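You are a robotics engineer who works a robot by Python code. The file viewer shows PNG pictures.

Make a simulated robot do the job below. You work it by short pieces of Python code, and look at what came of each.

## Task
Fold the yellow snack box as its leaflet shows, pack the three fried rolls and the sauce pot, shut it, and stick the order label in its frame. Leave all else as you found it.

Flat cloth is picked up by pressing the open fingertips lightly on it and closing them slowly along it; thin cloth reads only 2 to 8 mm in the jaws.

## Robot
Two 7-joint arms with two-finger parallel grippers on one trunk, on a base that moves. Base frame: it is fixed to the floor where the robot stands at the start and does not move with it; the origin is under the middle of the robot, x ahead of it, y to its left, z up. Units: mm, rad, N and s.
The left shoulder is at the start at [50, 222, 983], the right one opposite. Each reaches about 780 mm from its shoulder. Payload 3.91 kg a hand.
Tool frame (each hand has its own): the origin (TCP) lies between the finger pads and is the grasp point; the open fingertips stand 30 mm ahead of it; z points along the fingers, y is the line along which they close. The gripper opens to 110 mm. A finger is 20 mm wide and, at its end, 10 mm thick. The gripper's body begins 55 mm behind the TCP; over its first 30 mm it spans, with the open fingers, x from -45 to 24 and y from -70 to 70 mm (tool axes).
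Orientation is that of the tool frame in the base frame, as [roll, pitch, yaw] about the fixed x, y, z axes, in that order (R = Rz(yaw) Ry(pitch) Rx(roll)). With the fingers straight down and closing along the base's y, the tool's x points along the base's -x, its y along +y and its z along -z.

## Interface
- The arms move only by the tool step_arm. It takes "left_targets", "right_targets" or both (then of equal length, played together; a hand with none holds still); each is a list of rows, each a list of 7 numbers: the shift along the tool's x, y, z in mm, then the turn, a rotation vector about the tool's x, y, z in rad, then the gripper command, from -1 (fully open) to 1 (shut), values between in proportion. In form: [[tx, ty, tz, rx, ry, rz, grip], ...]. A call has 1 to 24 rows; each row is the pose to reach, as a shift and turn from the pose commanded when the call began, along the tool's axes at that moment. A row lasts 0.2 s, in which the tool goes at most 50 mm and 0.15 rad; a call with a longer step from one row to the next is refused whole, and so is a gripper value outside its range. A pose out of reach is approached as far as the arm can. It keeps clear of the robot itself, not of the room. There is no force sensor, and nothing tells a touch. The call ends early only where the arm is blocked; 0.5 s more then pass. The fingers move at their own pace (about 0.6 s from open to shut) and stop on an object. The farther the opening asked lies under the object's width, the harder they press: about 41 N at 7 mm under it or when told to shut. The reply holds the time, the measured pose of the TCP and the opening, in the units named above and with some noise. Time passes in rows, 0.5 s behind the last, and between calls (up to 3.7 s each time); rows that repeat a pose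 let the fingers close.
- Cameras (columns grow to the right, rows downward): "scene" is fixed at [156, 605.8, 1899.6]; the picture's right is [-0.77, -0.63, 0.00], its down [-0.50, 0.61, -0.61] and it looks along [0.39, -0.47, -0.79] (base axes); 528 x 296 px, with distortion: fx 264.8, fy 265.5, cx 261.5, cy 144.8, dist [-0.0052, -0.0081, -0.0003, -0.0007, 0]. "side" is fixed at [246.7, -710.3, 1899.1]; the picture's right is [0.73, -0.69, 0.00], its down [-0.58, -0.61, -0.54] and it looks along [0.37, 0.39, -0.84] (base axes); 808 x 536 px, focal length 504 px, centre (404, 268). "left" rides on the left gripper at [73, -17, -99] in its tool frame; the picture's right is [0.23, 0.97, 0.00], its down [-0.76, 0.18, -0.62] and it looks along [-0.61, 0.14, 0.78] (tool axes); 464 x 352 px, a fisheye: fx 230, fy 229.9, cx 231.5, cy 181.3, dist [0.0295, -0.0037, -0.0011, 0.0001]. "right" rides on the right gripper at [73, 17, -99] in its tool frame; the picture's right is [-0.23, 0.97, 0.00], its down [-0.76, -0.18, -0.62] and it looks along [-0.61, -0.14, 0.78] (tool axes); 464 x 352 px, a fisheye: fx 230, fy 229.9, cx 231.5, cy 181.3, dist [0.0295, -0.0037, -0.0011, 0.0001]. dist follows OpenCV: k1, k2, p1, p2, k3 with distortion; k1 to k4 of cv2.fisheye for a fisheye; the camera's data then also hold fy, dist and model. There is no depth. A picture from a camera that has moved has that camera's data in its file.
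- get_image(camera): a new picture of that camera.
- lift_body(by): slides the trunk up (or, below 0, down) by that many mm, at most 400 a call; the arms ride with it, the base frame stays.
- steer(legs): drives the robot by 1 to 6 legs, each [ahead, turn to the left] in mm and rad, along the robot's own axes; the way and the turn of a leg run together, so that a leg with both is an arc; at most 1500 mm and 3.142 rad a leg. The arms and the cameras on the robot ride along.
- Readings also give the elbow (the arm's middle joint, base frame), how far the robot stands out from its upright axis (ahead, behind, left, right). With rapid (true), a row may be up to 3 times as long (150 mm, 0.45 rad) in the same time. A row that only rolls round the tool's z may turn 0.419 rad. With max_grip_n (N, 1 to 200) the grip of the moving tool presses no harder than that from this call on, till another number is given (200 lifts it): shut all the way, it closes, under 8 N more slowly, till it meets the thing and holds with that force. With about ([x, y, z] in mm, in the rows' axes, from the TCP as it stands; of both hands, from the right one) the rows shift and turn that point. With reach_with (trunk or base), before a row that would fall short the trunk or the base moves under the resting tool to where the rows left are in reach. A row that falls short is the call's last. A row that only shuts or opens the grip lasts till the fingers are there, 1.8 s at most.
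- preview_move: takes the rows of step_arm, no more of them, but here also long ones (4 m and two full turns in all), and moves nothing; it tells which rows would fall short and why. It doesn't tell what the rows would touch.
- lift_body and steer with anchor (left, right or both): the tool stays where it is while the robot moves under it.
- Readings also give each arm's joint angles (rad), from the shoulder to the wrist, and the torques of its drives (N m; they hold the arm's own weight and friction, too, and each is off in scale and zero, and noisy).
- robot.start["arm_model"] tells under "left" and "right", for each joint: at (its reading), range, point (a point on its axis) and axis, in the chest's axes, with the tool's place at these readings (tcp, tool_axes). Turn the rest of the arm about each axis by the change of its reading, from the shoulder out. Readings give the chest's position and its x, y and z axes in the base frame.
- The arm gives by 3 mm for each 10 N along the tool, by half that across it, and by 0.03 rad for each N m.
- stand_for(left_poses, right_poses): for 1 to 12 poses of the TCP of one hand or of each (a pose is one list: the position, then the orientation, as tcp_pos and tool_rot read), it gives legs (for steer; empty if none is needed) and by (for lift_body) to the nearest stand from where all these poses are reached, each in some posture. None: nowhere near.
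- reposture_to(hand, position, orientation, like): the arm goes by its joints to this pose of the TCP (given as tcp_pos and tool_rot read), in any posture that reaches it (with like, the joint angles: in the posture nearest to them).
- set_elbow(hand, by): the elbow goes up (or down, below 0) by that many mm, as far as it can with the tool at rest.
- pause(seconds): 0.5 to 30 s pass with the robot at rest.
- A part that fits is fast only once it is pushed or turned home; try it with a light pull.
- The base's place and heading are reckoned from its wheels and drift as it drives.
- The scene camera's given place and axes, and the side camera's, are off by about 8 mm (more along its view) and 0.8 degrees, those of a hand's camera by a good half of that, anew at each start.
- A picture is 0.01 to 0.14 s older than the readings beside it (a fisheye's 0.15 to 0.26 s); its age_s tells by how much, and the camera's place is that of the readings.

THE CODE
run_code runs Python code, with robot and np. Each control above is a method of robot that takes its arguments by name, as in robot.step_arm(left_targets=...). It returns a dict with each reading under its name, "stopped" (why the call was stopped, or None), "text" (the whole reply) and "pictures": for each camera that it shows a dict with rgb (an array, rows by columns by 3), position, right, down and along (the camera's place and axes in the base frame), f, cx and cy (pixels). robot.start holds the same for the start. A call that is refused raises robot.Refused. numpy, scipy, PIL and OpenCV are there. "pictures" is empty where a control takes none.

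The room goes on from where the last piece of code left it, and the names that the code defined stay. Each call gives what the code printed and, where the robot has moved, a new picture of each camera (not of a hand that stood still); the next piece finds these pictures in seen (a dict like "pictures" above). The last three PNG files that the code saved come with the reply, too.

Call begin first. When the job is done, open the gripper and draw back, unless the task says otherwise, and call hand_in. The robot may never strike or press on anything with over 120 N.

Request:
begin()

```text
The code runs in /workdir/runs/start0.
time: 0.0
left_tcp_pos: [456.1, 92.3, 1153.2]
left_tool_rot: [-3.141, 0.001, -3.139]
left_finger_gap: 109.9
left_joint angles: [2.447, 0.11, -1.984, 0.768, -0.754, 2.011, -2.484]
left_joint torques: [9.4, 1.21, 1.87, -3.47, 0.12, -0.04, 0.29]
left_elbow: [248.1, 237.2, 1207.1]
right_tcp_pos: [287.6, -184.8, 1132.6]
right_tool_rot: [-3.141, 0.001, -3.141]
right_finger_gap: 110.0
right_joint angles: [2.642, 0.738, -1.717, 1.702, -0.668, 2.011, -2.025]
right_joint torques: [6.88, -2.71, 3.01, -4.09, -0.04, -0.11, -0.09]
right_elbow: [163.2, -408.5, 1183.9]
trunk travel left (down, up): [-225.0, 257.0]
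robot x, y, heading: [3.9, 0.1, -0.001]
stands out: [504.0, 293.0, 310.0, 473.0]
chest position: [-1.1, -0.1, 983.2]
chest axes: [[1.0, 0.0, 0.0], [0.0, 1.0, 0.0], [0.0, 0.0, 1.0]]
at 0 s; pictures: scene, right, left, side
```

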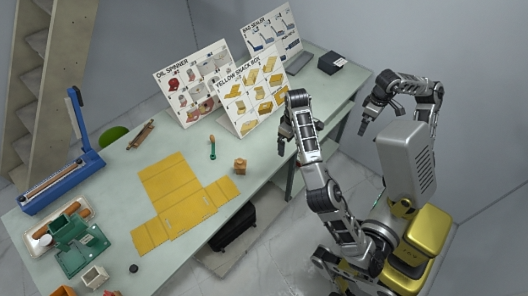

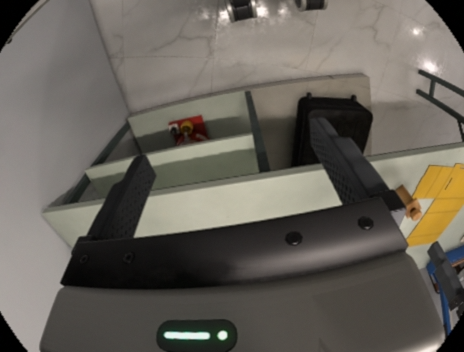

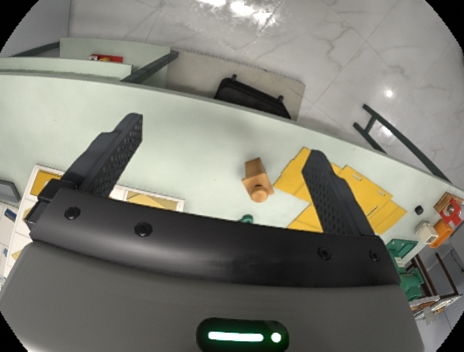

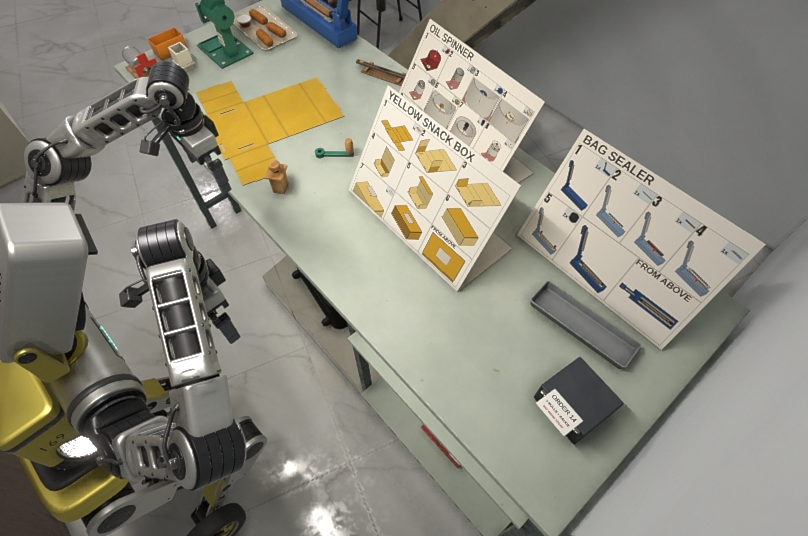

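```python
import numpy as np, cv2, json
from PIL import Image
print(robot.start.keys())
for k,v in robot.start['pictures'].items():
    print(k,{a:(b if a!='rgb' else b.shape) for a,b in v.items()})
print(robot.start['arm_model'])
def up(img,box,s,name):
    x0,y0,x1,y1=box
    im=Image.fromarray(img[y0:y1,x0:x1]).resize((int((x1-x0)*s),int((y1-y0)*s)),Image.LANCZOS); im.save(name)
P=robot.start['pictures']
up(P['side']['rgb'],(340,70,530,300),5,'a.png')
up(P['side']['rgb'],(100,0,400,210),4,'b.png')
up(P['scene']['rgb'],(0,0,380,296),3.5,'c.png')
```

```text
dict_keys(['stopped', 'text', 'time', 'left_tcp_pos', 'left_tool_rot', 'left_finger_gap', 'left_joint angles', 'left_joint torques', 'left_elbow', 'right_tcp_pos', 'right_tool_rot', 'right_finger_gap', 'right_joint angles', 'right_joint torques', 'right_elbow', 'trunk travel left (down, up)', 'robot x, y, heading', 'stands out', 'chest position', 'chest axes', 'pictures', 'arm_model'])
scene {'position': array([ 156. ,  605.8, 1899.6]), 'right': array([-0.7738, -0.6334,  0.    ]), 'down': array([-0.5025,  0.6138, -0.6089]), 'along': array([ 0.3857, -0.4712, -0.7932]), 'f': 264.8, 'cx': 261.5, 'cy': 144.8, 'fy': 265.5, 'dist': array([-0.0052, -0.0081, -0.0003, -0.0007,  0.    ]), 'model': 'radial', 'age_s': 0.073, 'rgb': (296, 528, 3)}
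right {'position': array([ 214.1, -167.9, 1231.3]), 'right': array([2.252e-01, 9.743e-01, 5.000e-04]), 'down': array([ 0.7615, -0.1764,  0.6236]), 'along': array([ 0.6077, -0.1401, -0.7818]), 'f': 230.0, 'cx': 231.5, 'cy': 181.3, 'fy': 229.9, 'dist': array([ 0.0295, -0.0037, -0.0011,  0.0001]), 'model': 'fisheye', 'age_s': 0.232, 'rgb': (352, 464, 3)}
left {'position': array([ 383.1,   72.6, 1252.6]), 'right': array([-2.275e-01,  9.738e-01,  2.000e-04]), 'down': array([0.7615, 0.1778, 0.6233]), 'along': array([ 0.607 ,  0.142 , -0.7819]), 'f': 230.0, 'cx': 231.5, 'cy': 181.3, 'fy': 229.9, 'dist': array([ 0.0295, -0.0037, -0.0011,  0.0001]), 'model': 'fisheye', 'age_s': 0.185, 'rgb': (352, 464, 3)}
side {'position': array([ 246.7, -710.3, 1899.1]), 'right': array([ 0.7262, -0.6875,  0.    ]), 'down': array([-0.5794, -0.6121, -0.5381]), 'along': array([ 0.3699,  0.3908, -0.8429]), 'f': 504.1, 'cx': 404.0, 'cy': 268.0, 'age_s': 0.061, 'rgb': (536, 808, 3)}
{'left': {'at': [2.44782, 0.11048, -1.98357, 0.76707, -0.75468, 2.00992, -2.4836], 'range': [[-1.15192, 2.96706], [-0.40143, 2.56563], [-2.56563, 2.56563], [0.03491, 2.51327], [-2.86234, 2.86234], [-2.00713, 2.00713], [-3.00197, 3.00197]], 'point': [[50.0, 157.8, 0.0], [50.0, 222.2, 0.0], [106.7, 232.1, 68.2], [246.6, 236.8, 223.8], [316.1, 200.6, 276.3], [456.4, 92.4, 359.7], [456.4, 92.3, 304.7]], 'axis': [[0.0, -1.0, 0.0], [-0.7688, 0.0, 0.6395], [-0.6356, -0.1103, -0.7641], [0.6759, 0.3988, -0.6198], [-0.7165, 0.5525, -0.4259], [0.6106, 0.7919, 0.0], [-0.0007, 0.0005, 1.0]], 'slides': [False, False, False, False, False, False, False], 'tcp': [456.5, 92.3, 169.7], 'tool_axes': [[-1.0, -0.0011, -0.0007], [-0.0011, 1.0, -0.0005], [0.0007, -0.0005, -1.0]]}, 'right': {'at': [2.64173, 0.73827, -1.71688, 1.70205, -0.66776, 2.00992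, -2.02458], 'range': [[-1.15192, 2.96706], [-0.40143, 2.56563], [-2.56563, 2.56563], [0.03491, 2.51327], [-2.86234, 2.86234], [-2.00713, 2.00713], [-3.00197, 3.00197]], 'point': [[50.0, -157.8, 0.0], [50.0, -222.2, 0.0], [81.6, -282.3, 58.0], [164.4, -407.9, 203.5], [209.2, -344.3, 256.9], [286.8, -185.0, 340.2], [286.9, -185.0, 285.2]], 'axis': [[0.0, -1.0, 0.0], [0.8777, 0.0, -0.4792], [0.3545, -0.673, 0.6492], [-0.8214, 0.1077, 0.5601], [0.3966, 0.8136, 0.4252], [-0.8988, 0.4383, -0.0005], [0.0004, -0.0002, -1.0]], 'slides': [False, False, False, False, False, False, False], 'tcp': [286.9, -185.0, 150.2], 'tool_axes': [[-1.0, -0.0001, -0.0004], [-0.0001, 1.0, -0.0002], [0.0004, -0.0002, -1.0]]}}
at 0 s; pictures: a.png, b.png, c.png
```

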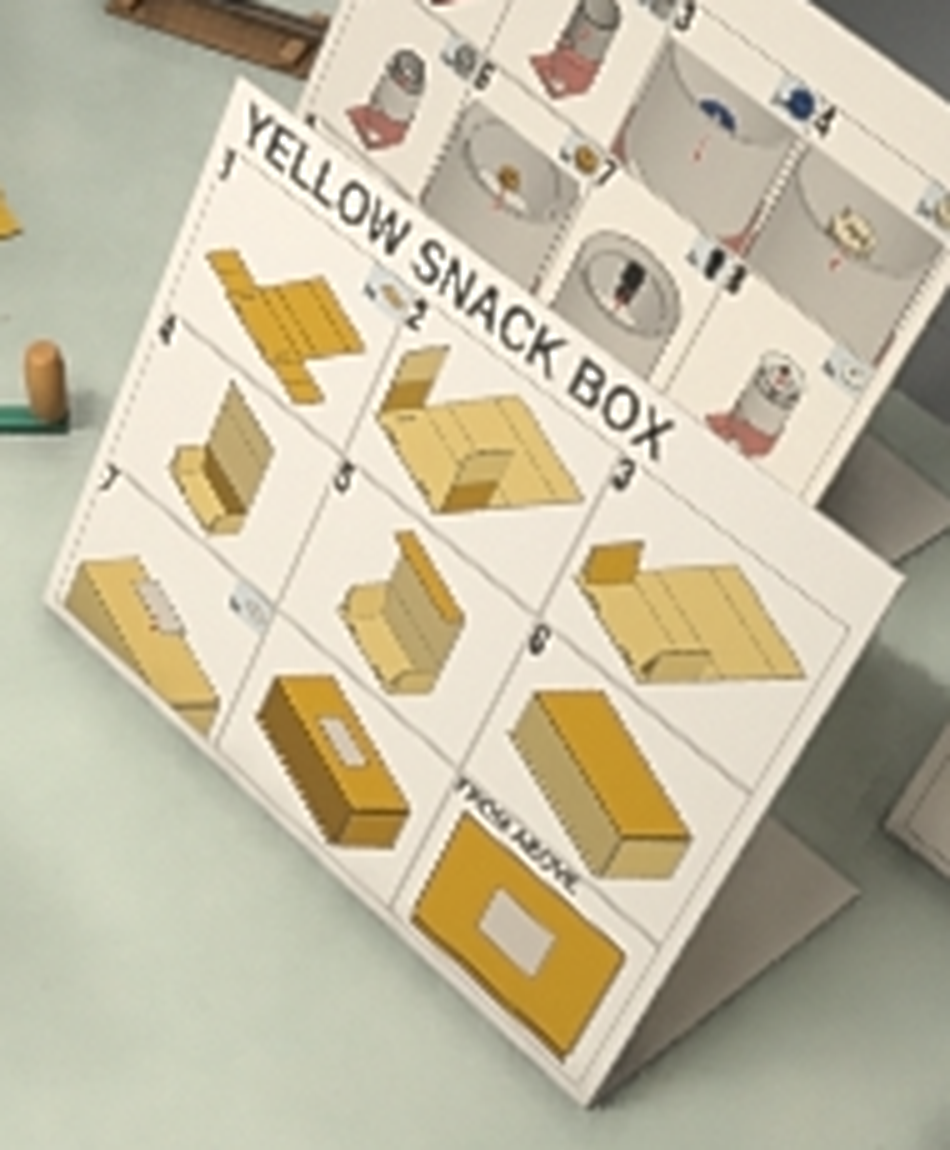

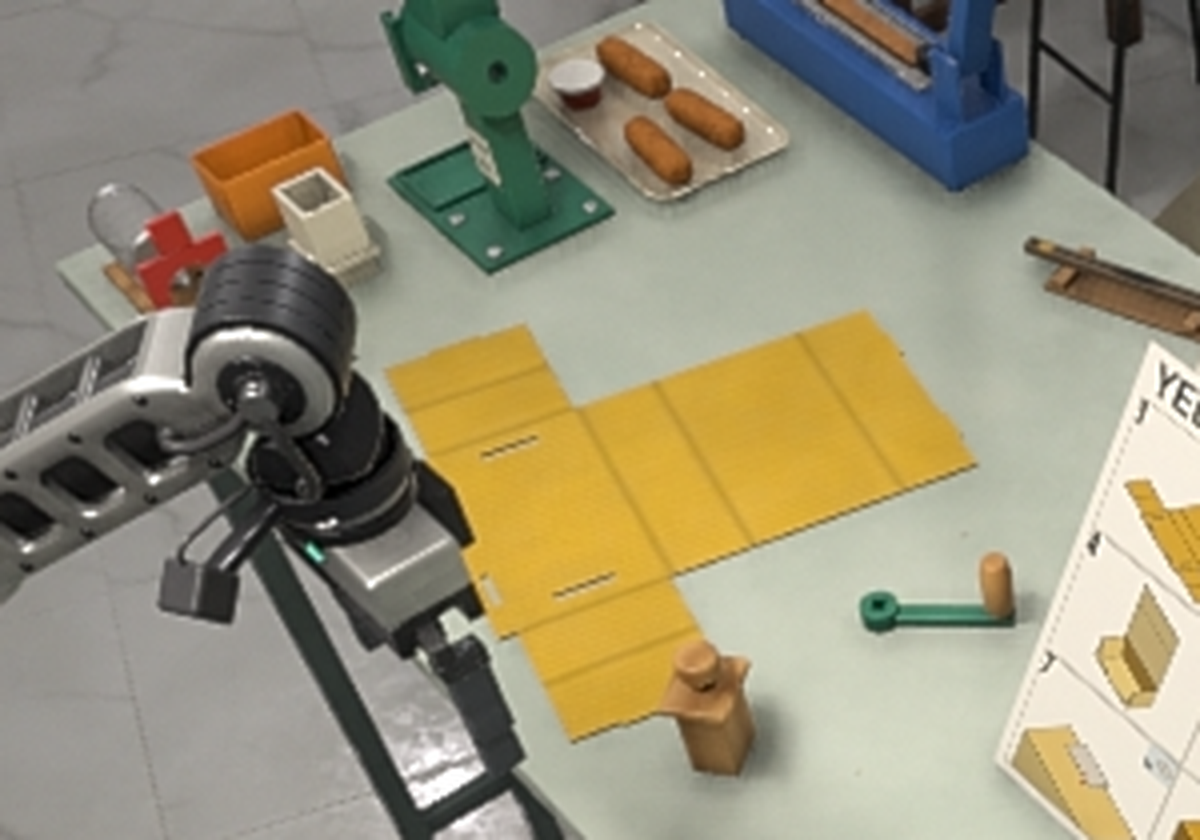

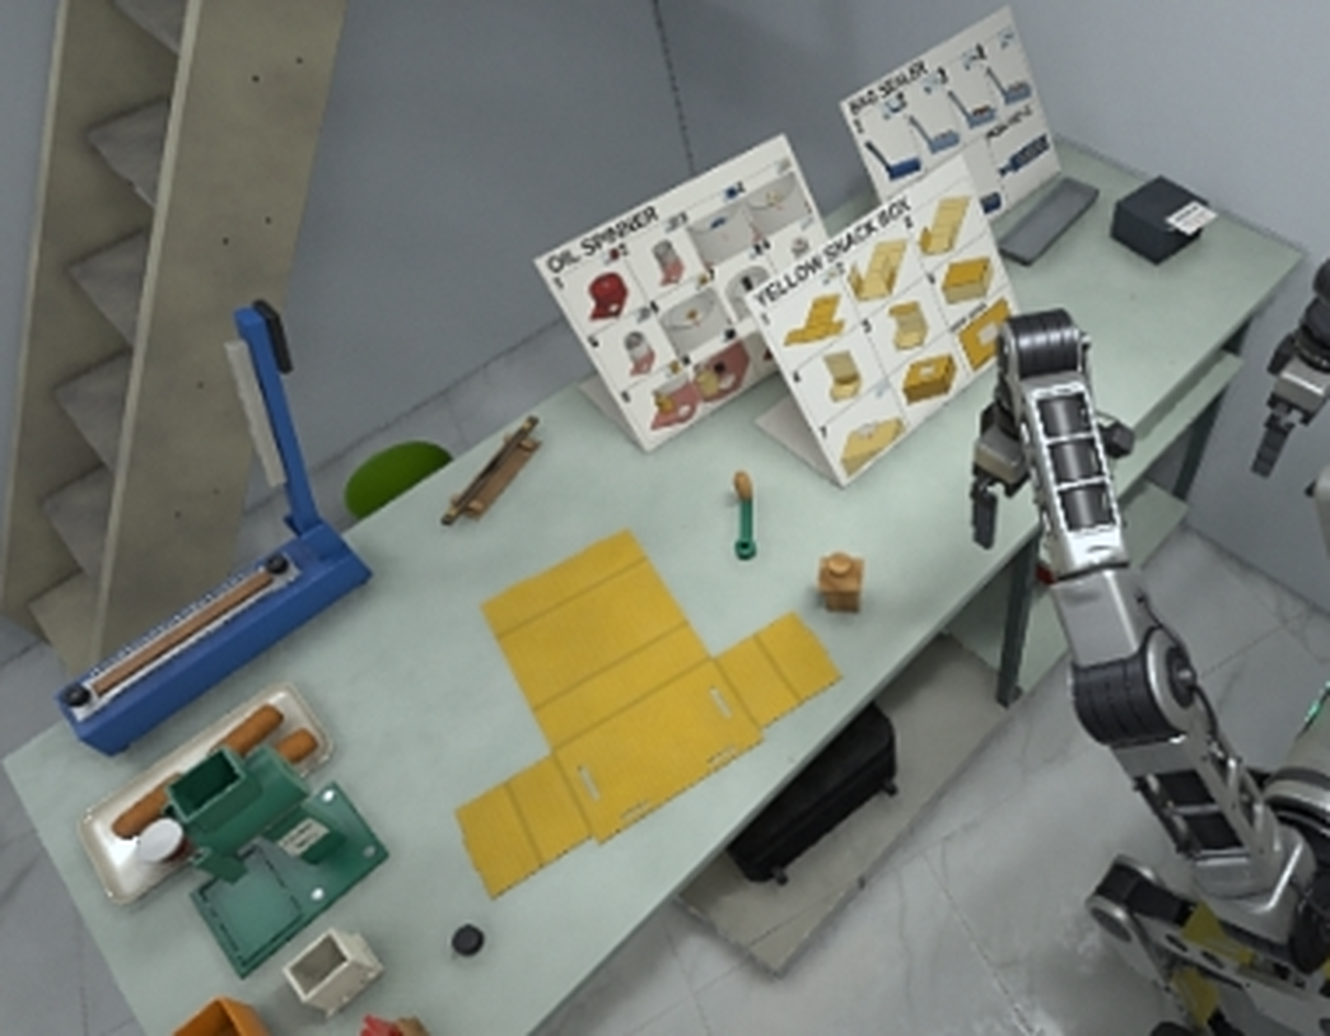

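```python
from scipy.spatial.transform import Rotation as Rot
np.set_printoptions(precision=1,suppress=True,linewidth=160)
def camR(c): return np.array([c['right'],c['down'],c['along']])
def Kof(c): return np.array([[c['f'],0,c['cx']],[0,c.get('fy',c['f']),c['cy']],[0,0,1.]])
def ray(c,uv):
    uv=np.array(uv,float).reshape(-1,1,2)
    m=c.get('model')
    if m=='fisheye':
        d=np.array(c['dist'],float)
        x=(uv[:,0,0]-c['cx'])/c['f']; y=(uv[:,0,1]-c['cy'])/c['fy']
        td=np.hypot(x,y); th=td.copy()
        for i in range(12):
            t2=th*th
            th-= (th*(1+d[0]*t2+d[1]*t2**2+d[2]*t2**3+d[3]*t2**4)-td)/(1+3*d[0]*t2+5*d[1]*t2**2+7*d[2]*t2**3+9*d[3]*t2**4)
        s=np.sin(th)/np.maximum(td,1e-9)
        v=np.c_[x*s,y*s,np.cos(th)]
    else:
        n=cv2.undistortPoints(uv,Kof(c),np.array(c.get('dist',np.zeros(5)),float)).reshape(-1,2)
        v=np.c_[n,np.ones(len(n))]
    v=v@camR(c); v/=np.linalg.norm(v,axis=1)[:,None]
    return v
def proj(c,P):
    P=np.array(P,float).reshape(-1,3)
    q=(P-c['position'])@camR(c).T
    if c.get('model')=='fisheye':
        d=c['dist']; r=np.hypot(q[:,0],q[:,1]); th=np.arctan2(r,q[:,2]); t2=th*th
        td=th*(1+d[0]*t2+d[1]*t2**2+d[2]*t2**3+d[3]*t2**4)
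        s=td/np.maximum(r,1e-9)
        return np.c_[c['cx']+c['f']*q[:,0]*s,c['cy']+c['fy']*q[:,1]*s]
    return cv2.projectPoints(q,np.zeros(3),np.zeros(3),Kof(c),np.array(c.get('dist',np.zeros(5)),float))[0].reshape(-1,2)
def onz(c,uv,z):
    v=ray(c,uv); t=(z-c['position'][2])/v[:,2]
    return c['position']+v*t[:,None]
def tri(*obs):
    A=np.zeros((3,3)); b=np.zeros(3); L=[]
    for c,uv in obs:
        v=ray(c,uv)[0]; M=np.eye(3)-np.outer(v,v); A+=M; b+=M@c['position']; L.append((M,c['position']))
    p=np.linalg.solve(A,b)
    return p,[round(float(np.linalg.norm(M@(p-o))),1) for M,o in L]
S=P['side']; C=P['scene']
pairs={'flap R far':((100+977/4,465/4),(628/3.5,530/3.5)),'flap L far':((100+866/4,311/4),(482/3.5,606/3.5)),
'L tip back':((100+526/4,324/4),(456/3.5,813/3.5)),'L tip front':((100+387/4,370/4),(495/3.5,897/3.5)),'R tip front':((100+573/4,742/4),(841/3.5,679/3.5)),
'Lcorner':((100+578/4,408/4),(553/3.5,753/3.5)),'Rcorner':((100+672/4,576/4),(714/3.5,656/3.5)),
'label':((560,412),(1190/3.5,216/3.5)),'leaf BL':((349,191),(843/3.5,486/3.5)),'leafTL':((388,85),(742/3.5,291/3.5)),'leafTR':((521,186),(962/3.5,154/3.5)),
'pot':((100+577/4,76/4),(160/3.5,838/3.5)),'tablecorner':((748,311),(1060/3.5,137/3.5))}
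for k,(a,b) in pairs.items(): print(k,*tri((S,a),(C,b)))
```

```text
flap R far [934.6 276.6 874.8] [1.2, 1.2]
flap L far [985.8 475.3 874.9] [1.0, 1.0]
L tip back [783.1 653.6 869.8] [1.5, 1.5]
L tip front [673.3 679.7 870.4] [1.7, 1.7]
R tip front [561.8 257.1 869.8] [2.7, 2.7]
Lcorner [756.4 540.5 870.1] [1.6, 1.6]
Rcorner [701.  335.6 875.9] [1.4, 1.4]
label [ 642.3 -707.5  971.8] [3.4, 3.4]
leaf BL [753.2  37.3 882.2] [0.4, 0.4]
leafTL [ 901.4   32.9 1143.6] [3.6, 3.6]
leafTR [ 876.4 -381.  1146.9] [0.3, 0.3]
pot [987.6 872.9 896.8] [0.8, 0.8]
tablecorner [1022.6 -839.   965.6] [59.9, 59.9]
at 0 s; pictures: none, as the robot has not moved
```

```python
from PIL import ImageDraw
def ortho(c,z,xr,yr,s,name=None,grid=100):
    # up = +x, left = +y
    xs=np.arange(xr[1],xr[0],-1/s); ys=np.arange(yr[1],yr[0],-1/s)
    X,Y=np.meshgrid(xs,ys,indexing='ij')
    uv=proj(c,np.c_[X.ravel(),Y.ravel(),np.full(X.size,z)]).astype(np.float32)
    im=cv2.remap(c['rgb'],uv[:,0].reshape(X.shape),uv[:,1].reshape(X.shape),cv2.INTER_CUBIC)
    im=Image.fromarray(im); d=ImageDraw.Draw(im,'RGBA')
    if grid:
        for x in np.arange(np.ceil(xr[0]/grid)*grid,xr[1],grid):
            r=(xr[1]-x)*s; d.line([(0,r),(im.width,r)],fill=(255,0,0,70)); d.text((2,r),str(int(x)),fill=(255,0,0,255))
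        for y in np.arange(np.ceil(yr[0]/grid)*grid,yr[1],grid):
            r=(yr[1]-y)*s; d.line([(r,0),(r,im.height)],fill=(255,0,0,70)); d.text((r+2,2),str(int(y)),fill=(255,0,0,255))
    if name: im.save(name)
    return im
ortho(S,872,(100,1400),(-1100,1200),0.65,'a.png'); ortho(C,872,(100,1400),(-1100,1200),0.65,'b.png')
# rectify leaflet
src=np.float32([[388,85],[521,186],[458,291],[349,191]]); dst=np.float32([[0,0],[1260,0],[1260,900],[0,900]])
Image.fromarray(cv2.warpPerspective(S['rgb'],cv2.getPerspectiveTransform(src,dst),(1260,900),flags=cv2.INTER_CUBIC)).save('c.png')
```

```text
at 0 s; pictures: a.png, b.png, c.png
```

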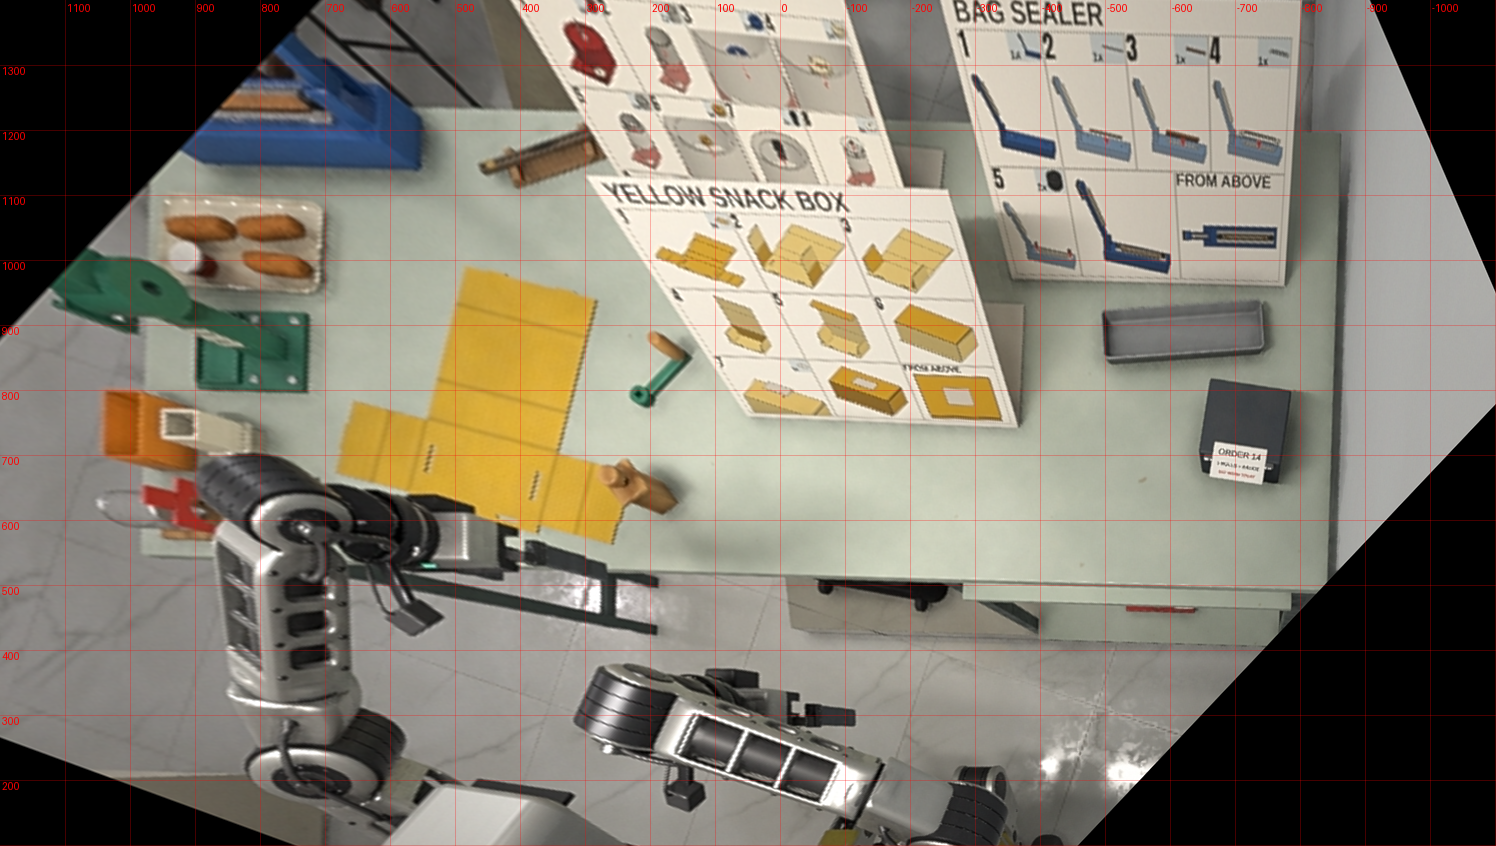

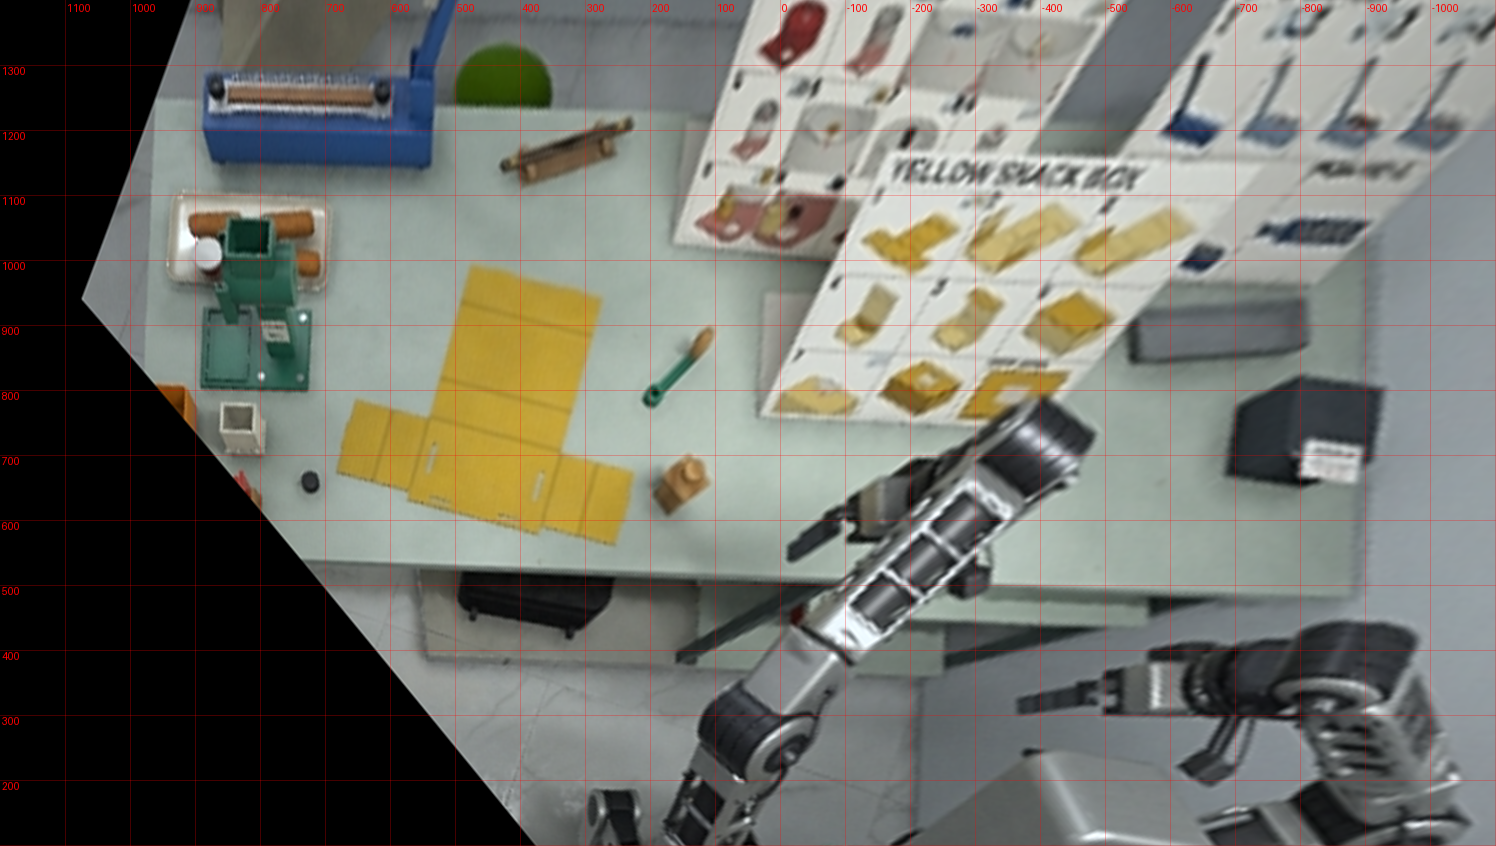

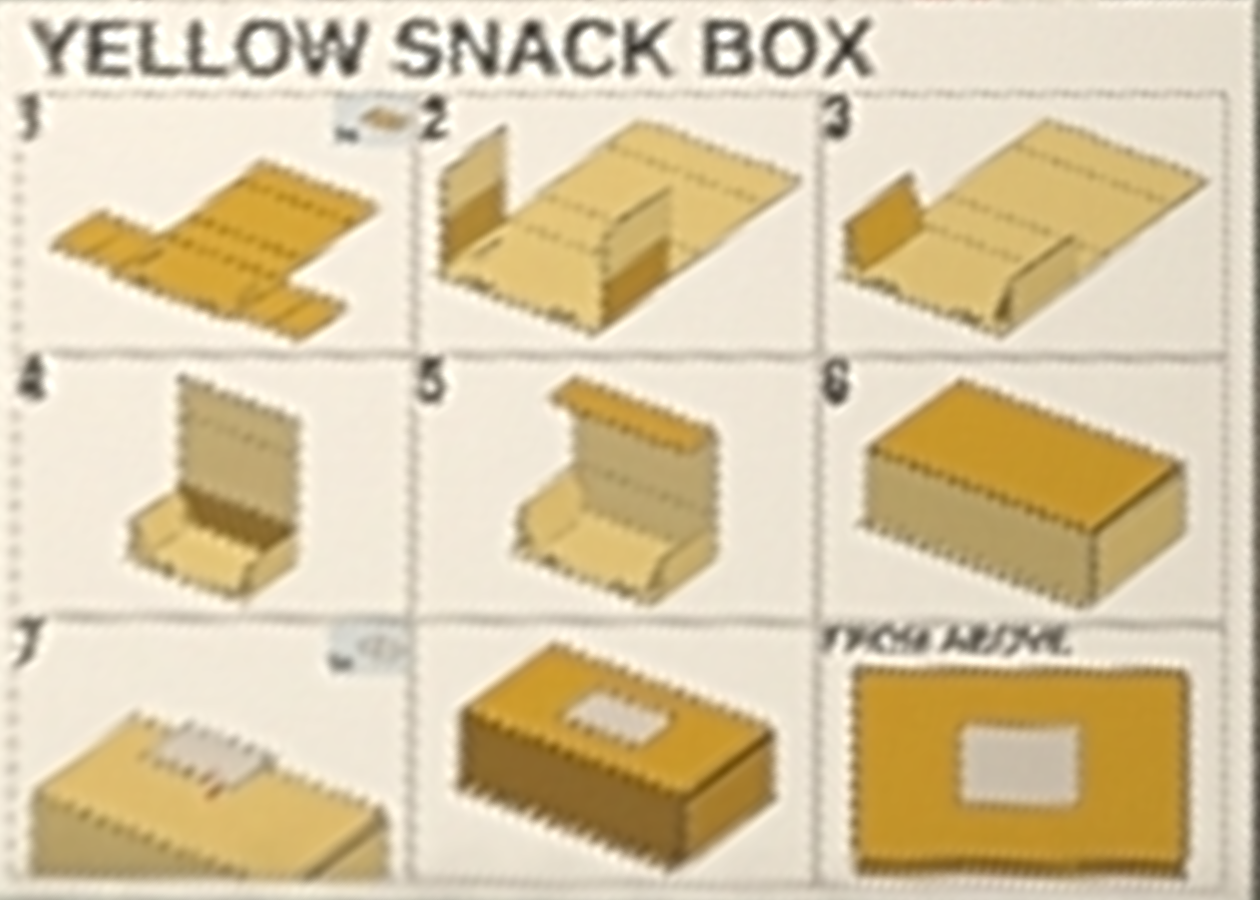

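```python
from scipy.spatial.transform import Slerp
ST={'r':robot.start}
def RM(e): return Rot.from_euler('xyz',e).as_matrix()
def EU(R): return Rot.from_matrix(R).as_euler('xyz')
def meas(h,r=None):
    r=r or ST['r']; return np.array(r[h+'_tcp_pos'],float),RM(r[h+'_tool_rot'])
CMD={h:list(meas(h)) for h in ('left','right')}
GR={'left':-1.,'right':-1.}
def sync(h=None):
    for k in ([h] if h else ['left','right']): CMD[k]=list(meas(k))
def unit(v): v=np.array(v,float); return v/np.linalg.norm(v)
def Rzx(z,x):
    z=unit(z); x=np.array(x,float); x=unit(x-z*(x@z)); return np.c_[x,np.cross(z,x),z]
def Rzy(z,y):
    z=unit(z); y=np.array(y,float); y=unit(y-z*(y@z)); return np.c_[np.cross(y,z),y,z]
def g_of(gap): return float(np.clip(1-gap/55.,-1,1))
def interp(p0,R0,g0,wps,step=40,rstep=0.12):
    out=[]
    for w in wps:
        p1=p0 if w[0] is None else np.array(w[0],float); R1=R0 if len(w)<2 or w[1] is None else w[1]; g1=g0 if len(w)<3 or w[2] is None else w[2]
        rv=Rot.from_matrix(R0.T@R1).as_rotvec()
        n=max(1,int(np.ceil(np.linalg.norm(p1-p0)/step-1e-6)),int(np.ceil(np.linalg.norm(rv)/rstep-1e-6)))
        if len(w)>3: n=max(n,w[3])
        for i in range(1,n+1):
            out.append((p0+(p1-p0)*i/n,R0@Rot.from_rotvec(rv*i/n).as_matrix(),g1))
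        p0,R0,g0=p1,R1,g1
    return out
def rows_of(h,poses):
    p0,R0=CMD[h]
    return [list(map(float,np.r_[R0.T@(p-p0),Rot.from_matrix(R0.T@R).as_rotvec(),g])) for p,R,g in poses]
def show(r=None):
    r=r or ST['r']
    for h in ('left','right'):
        p,R=meas(h,r); e=p-CMD[h][0]; a=np.linalg.norm(Rot.from_matrix(CMD[h][1].T@R).as_rotvec())
        print(h,p,'err',e,'rot err %.3f'%a,'gap',r[h+'_finger_gap'],'q',np.round(r[h+'_joint angles'],2).tolist(),'elb',r[h+'_elbow'])
    print('t',r['time'],'base',r['robot x, y, heading'],'chest',r['chest position'],'stopped',r['stopped'])
def play(L=None,R=None,quiet=False,**kw):
    n=max(len(L or []),len(R or []))
    if L: L=L+[L[-1]]*(n-len(L))
    if R: R=R+[R[-1]]*(n-len(R))
    for i in range(0,n,24):
        a={}
        if L: a['left_targets']=rows_of('left',L[i:i+24])
        if R: a['right_targets']=rows_of('right',R[i:i+24])
        r=robot.step_arm(**a,**kw); ST['r']=r
        for h,T in (('left',L),('right',R)):
            if T: w=T[i:i+24][-1]; CMD[h]=[w[0].copy(),w[1].copy()]; GR[h]=w[2]
        if r['stopped']:
            print('STOPPED',r['stopped']); print(r['text']); show()
            for h,T in (('left',L),('right',R)):
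                if T: sync(h)
            return r
    if not quiet: show()
    return r
def mv(left=None,right=None,step=40,rstep=0.12,quiet=False,**kw):
    L=interp(*CMD['left'],GR['left'],left,step,rstep) if left else None
    R=interp(*CMD['right'],GR['right'],right,step,rstep) if right else None
    return play(L,R,quiet,**kw)
def pv(h,wps):
    T=interp(*CMD[h],GR[h],wps,1e5,10)
    r=robot.preview_move(**{h+'_targets':rows_of(h,T)}); print(r['text']); return r
def Rdown(pitch=0,yaw=0):
    # fingers down, leaned forward by pitch (deg), heading yaw (deg)
    p=np.radians(pitch); R=Rzy([np.sin(p),0,-np.cos(p)],[0,1,0])
    return Rot.from_euler('z',yaw,degrees=True).as_matrix()@R
r=pv('right',[((690,-190,1120),Rdown(40))])
print(r.keys())
print(robot.get_image(camera='scene')['text'])
```

```text
right hand would fall short: row 1 (row 1: joint 7 at its end (1 is at the shoulder); short by 5.0 mm and 0.0 rad; the last pose is in reach with the trunk moved by 150.0 mm; with reach_with the robot looks for a place from which the rows are in reach)
dict_keys(['stopped', 'text', 'right hand would fall short', 'pictures'])
taken
at 0 s; pictures: scene, side
```

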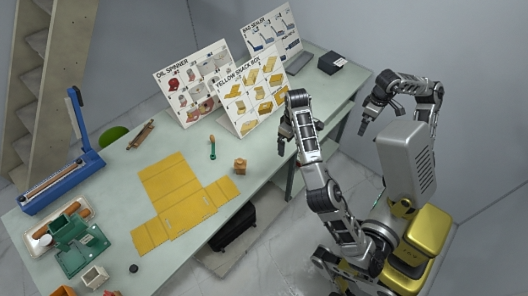

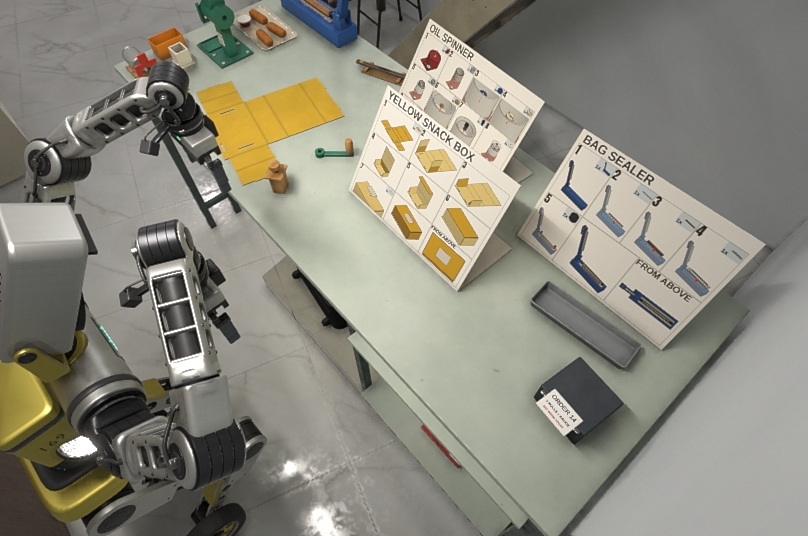

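```python
AM=robot.start['arm_model']
def fk(h,q,full=False):
    m=AM[h]; R=np.eye(3); t=np.zeros(3); pts=[]; axs=[]
    for i in range(7):
        p=R@np.array(m['point'][i])+t; a=R@unit(m['axis'][i]); pts.append(p); axs.append(a)
        Q=Rot.from_rotvec(a*(q[i]-m['at'][i])).as_matrix()
        R=Q@R; t=Q@(t-p)+p
    tcp=R@np.array(m['tcp'])+t; Rt=R@np.array(m['tool_axes']).T
    return (tcp,Rt,np.array(pts),np.array(axs)) if full else (tcp,Rt)
def do(r):
    ST['r']=r; sync(); show(); return r
do(robot.lift_body(by=150))
pv('right',[((690,-190,1120),Rdown(40))])
```

```text
left [ 456.1   92.  1301.5] err [0. 0. 0.] rot err 0.000 gap 109.9 q [2.45, 0.11, -1.99, 0.76, -0.75, 2.01, -2.49] elb [247.6, 236.8, 1354.1]
right [ 287.  -186.4 1282.8] err [0. 0. 0.] rot err 0.000 gap 110.0 q [2.64, 0.74, -1.72, 1.7, -0.67, 2.01, -2.03] elb [164.4, -406.2, 1336.9]
t 2.3 base [3.9, 0.1, -0.001] chest [0.9, 0.7, 1131.0] stopped None
every row is in reach
at 2 s; pictures: scene, right, left, side
```

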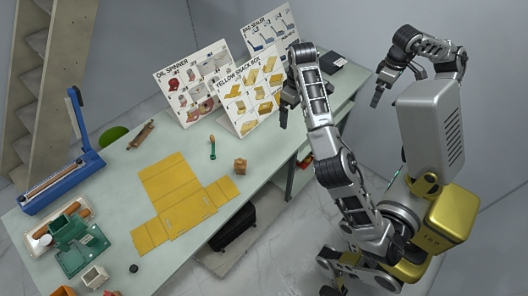

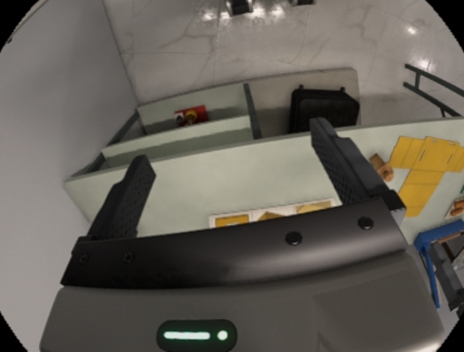

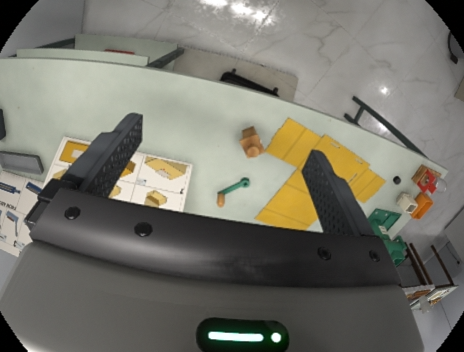

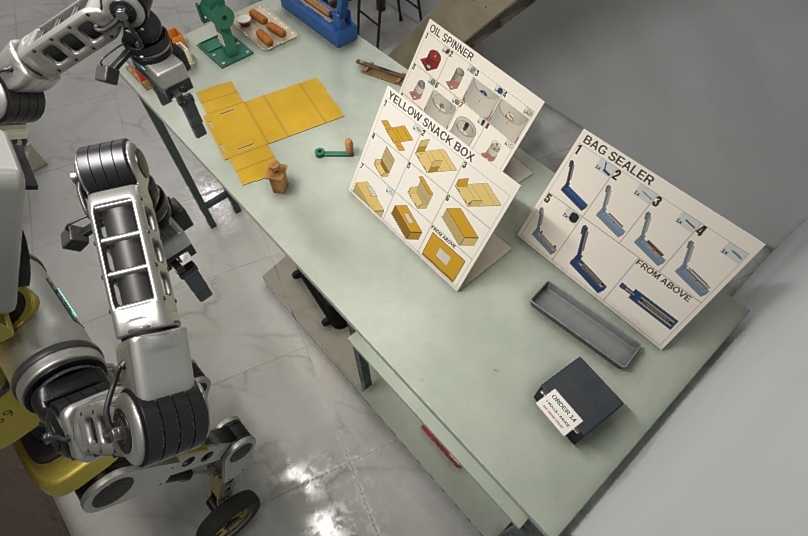

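```python
r=mv(right=[((690,-190,1120),Rdown(40))])
def pic(cam):
    return robot.get_image(camera=cam)['pictures'][cam]
def avgpic(cam,n=4):
    cs=[pic(cam) for i in range(n)]
    c=dict(cs[-1]); c['rgb']=np.mean([x['rgb'].astype(float) for x in cs],0).round().astype(np.uint8)
    for k in ('position','right','down','along'): c[k]=np.mean([x[k] for x in cs],0)
    return c
def plane_view(c,o,u,v,w,h,s,name=None):
    U,V=np.meshgrid(np.arange(0,w,1/s),np.arange(0,h,1/s))
    Pp=np.array(o)+U.ravel()[:,None]*np.array(u)+V.ravel()[:,None]*np.array(v)
    uv=proj(c,Pp).astype(np.float32)
    im=cv2.remap(c['rgb'],uv[:,0].reshape(U.shape),uv[:,1].reshape(U.shape),cv2.INTER_CUBIC)
    if name: Image.fromarray(im).save(name)
    return im
LO=np.array([901.4,32.9,1143.6]); LU=unit(np.array([876.4,-381,1146.9])-LO); LV=unit(np.array([753.2,37.3,882.2])-LO)
c=avgpic('right'); plane_view(c,LO-10*LU-10*LV,LU,LV,440,325,3,'a.png');
```

```text
left [ 455.8   92.3 1302. ] err [-0.3  0.3  0.5] rot err 0.002 gap 109.9 q [2.45, 0.11, -1.99, 0.77, -0.75, 2.01, -2.48] elb [247.8, 237.3, 1357.9]
right [ 687.8 -188.9 1120.5] err [-2.2  1.1  0.5] rot err 0.005 gap 110.0 q [1.98, 0.4, -1.9, 0.99, -1.56, 1.05, -2.51] elb [312.6, -322.8, 1237.4]
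t 5.0 base [3.9, 0.1, -0.001] chest [-0.1, 0.5, 1133.3] stopped None
at 5 s; pictures: scene, right, side, a.png
```

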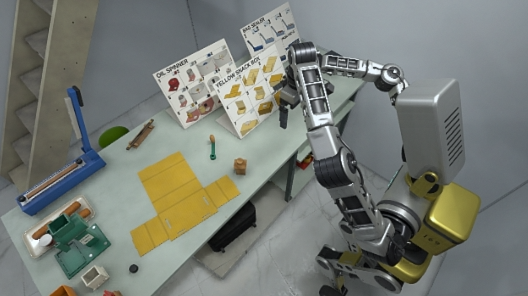

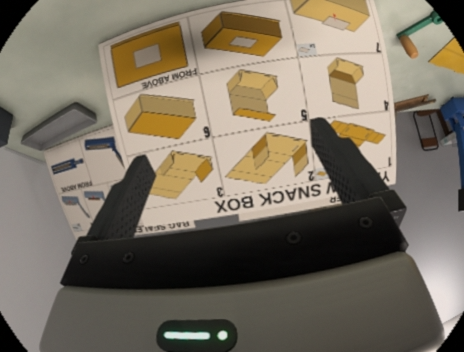

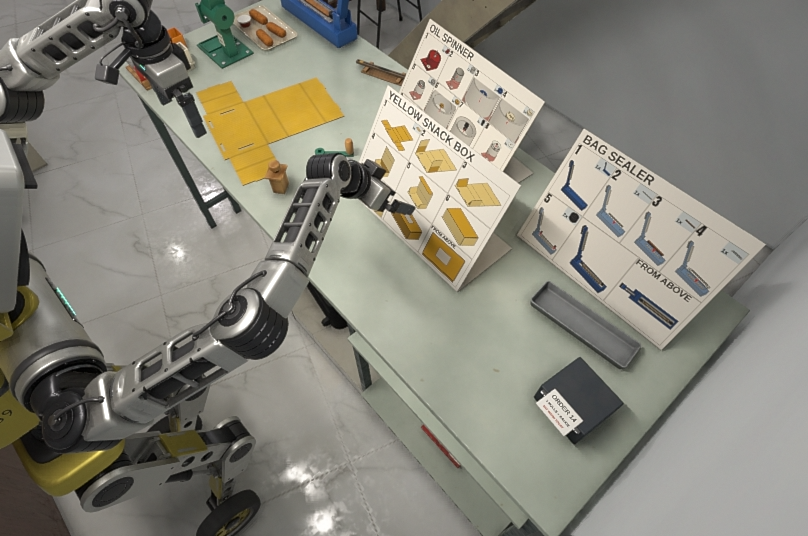

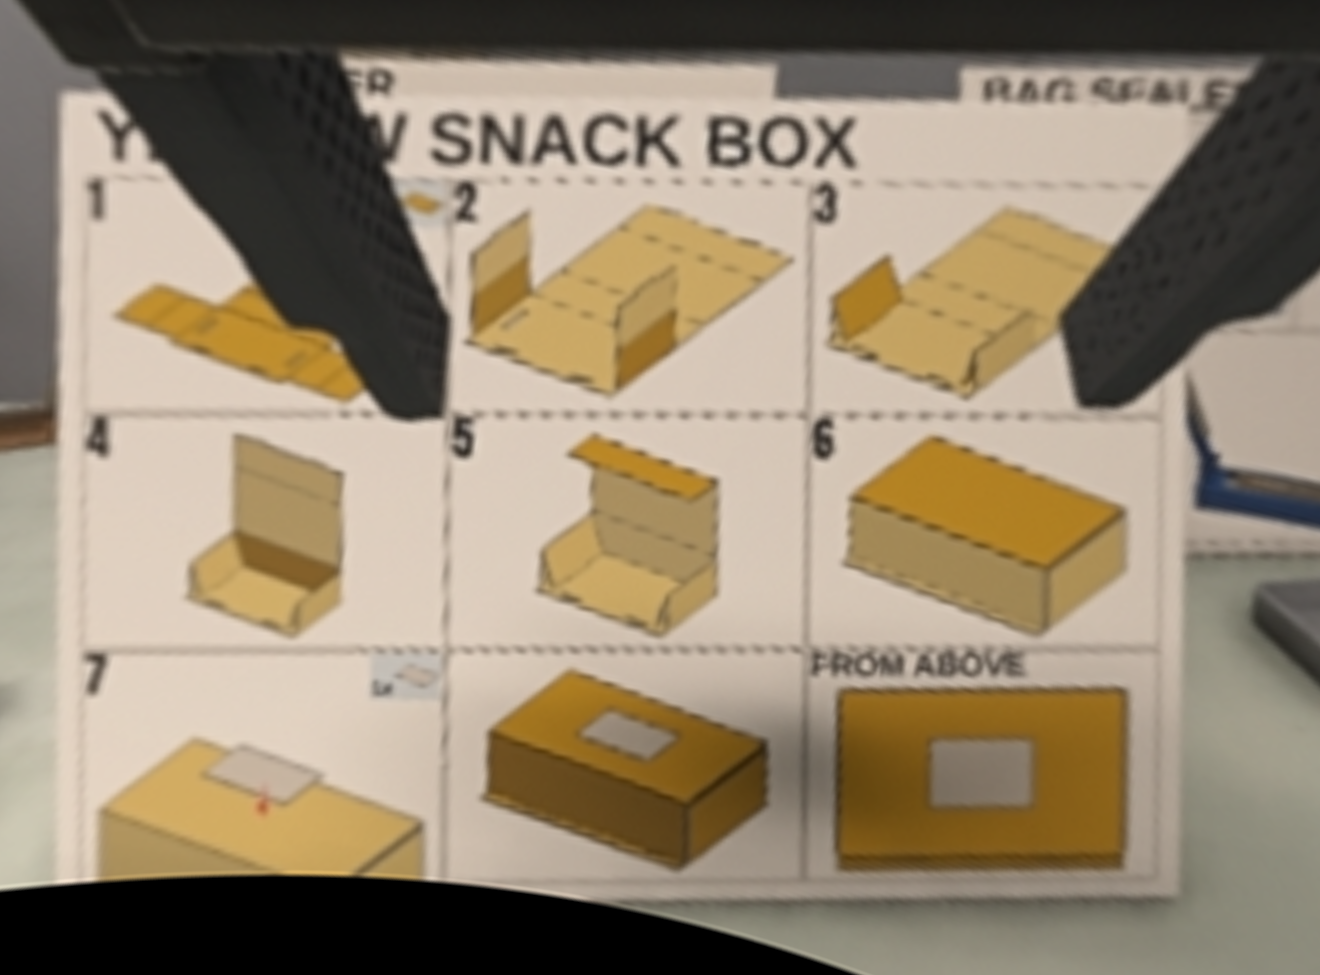

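```python
LN=np.cross(LV,LU); LN=unit(LN)*np.sign(-LN[0]); print(LN)
tp=np.array([755,-235,1100.]); print((tp+30*Rdown(45)[:,2]-LO)@LN)
pv('right',[(tp,Rdown(45))])
r=mv(right=[(tp,Rdown(45))])
c=avgpic('right'); plane_view(c,LO+130*LU+20*LV,LU,LV,290,220,4.5,'a.png');
```

```text
[-0.9  0.1  0.5]
61.61578859365538
every row is in reach
left [ 455.6   92.3 1302. ] err [-0.5  0.3  0.5] rot err 0.002 gap 109.9 q [2.45, 0.11, -1.99, 0.77, -0.75, 2.01, -2.48] elb [247.8, 237.3, 1357.9]
right [ 753.5 -234.2 1099.9] err [-1.5  0.8 -0.1] rot err 0.004 gap 110.0 q [1.8, 0.24, -1.81, 0.45, -1.48, 0.92, -2.89] elb [336.4, -272.6, 1198.0]
t 6.2 base [3.9, 0.1, -0.001] chest [-0.2, 0.5, 1133.3] stopped None
at 6 s; pictures: scene, right, side, a.png
```

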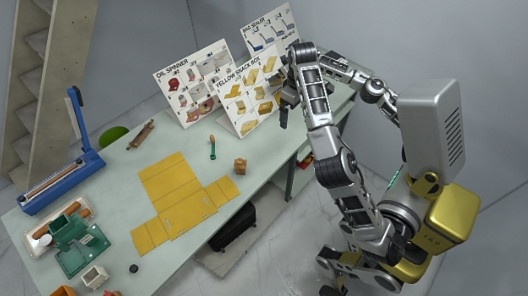

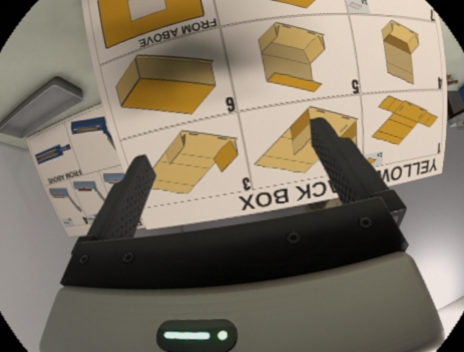

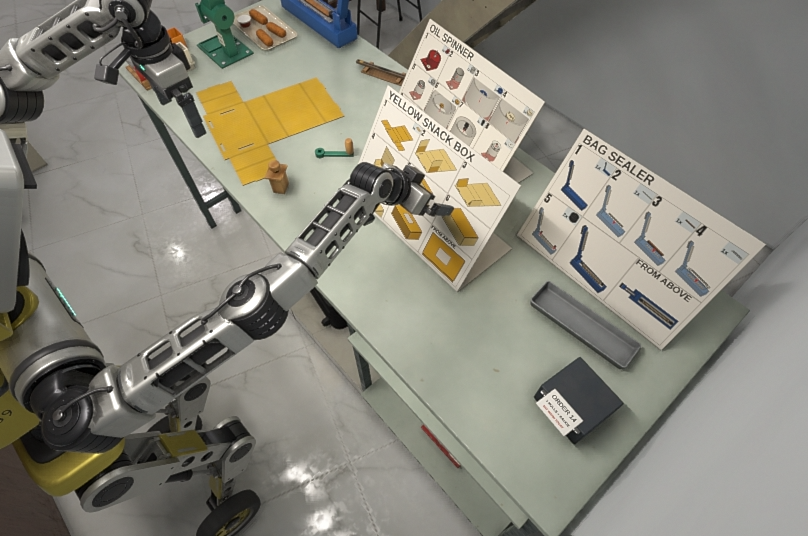

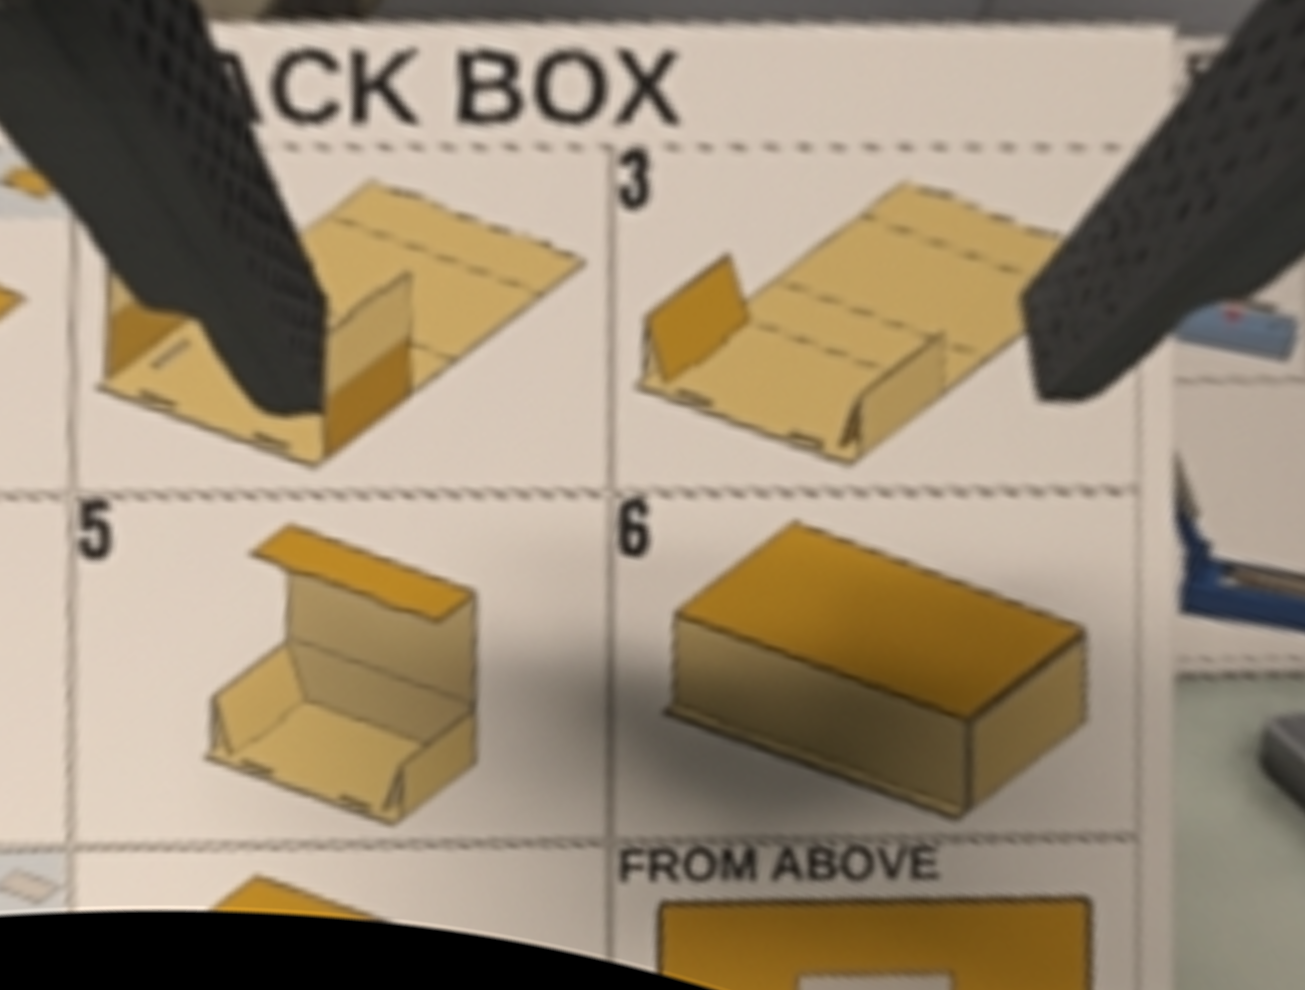

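```python
r=mv(right=[((600,-220,1180),Rdown(30)),((330,-220,1180),Rdown(0))])
r=mv(left=[((330,220,1180),Rdown(0))])
print(r['stands out'])
for cam in ('right','left'):
    ortho(r['pictures'][cam] if cam in r['pictures'] else pic(cam),0,(-500,1200),(-1000,1500),0.5,cam+'.png')
ortho(pic('scene'),0,(-800,1200),(-1000,1500),0.5,'a.png');
```

```text
left [ 456.1   92.4 1301.7] err [0.  0.4 0.2] rot err 0.000 gap 109.9 q [2.45, 0.11, -1.99, 0.77, -0.75, 2.01, -2.48] elb [247.8, 237.3, 1357.9]
right [ 329.  -218.7 1180.5] err [-1.   1.3  0.5] rot err 0.006 gap 110.0 q [2.46, 0.92, -1.79, 1.93, -0.9, 1.84, -2.1] elb [178.0, -446.2, 1281.8]
t 9.1 base [3.9, 0.1, -0.001] chest [0.2, 0.6, 1132.8] stopped None
left [ 328.1  221.2 1180.8] err [-1.9  1.2  0.8] rot err 0.004 gap 109.9 q [2.67, 0.88, -2.06, 1.94, -0.83, 1.73, -2.2] elb [150.6, 442.1, 1309.9]
right [ 328.5 -218.4 1180.4] err [-1.5  1.6  0.4] rot err 0.001 gap 110.0 q [2.46, 0.92, -1.79, 1.93, -0.9, 1.84, -2.1] elb [178.4, -444.4, 1284.0]
t 10.8 base [3.9, 0.1, -0.001] chest [0.1, 0.5, 1133.7] stopped None
[376.0, 293.0, 512.0, 513.0]
at 11 s; pictures: scene, right, left, side, right.png, left.png, a.png
```

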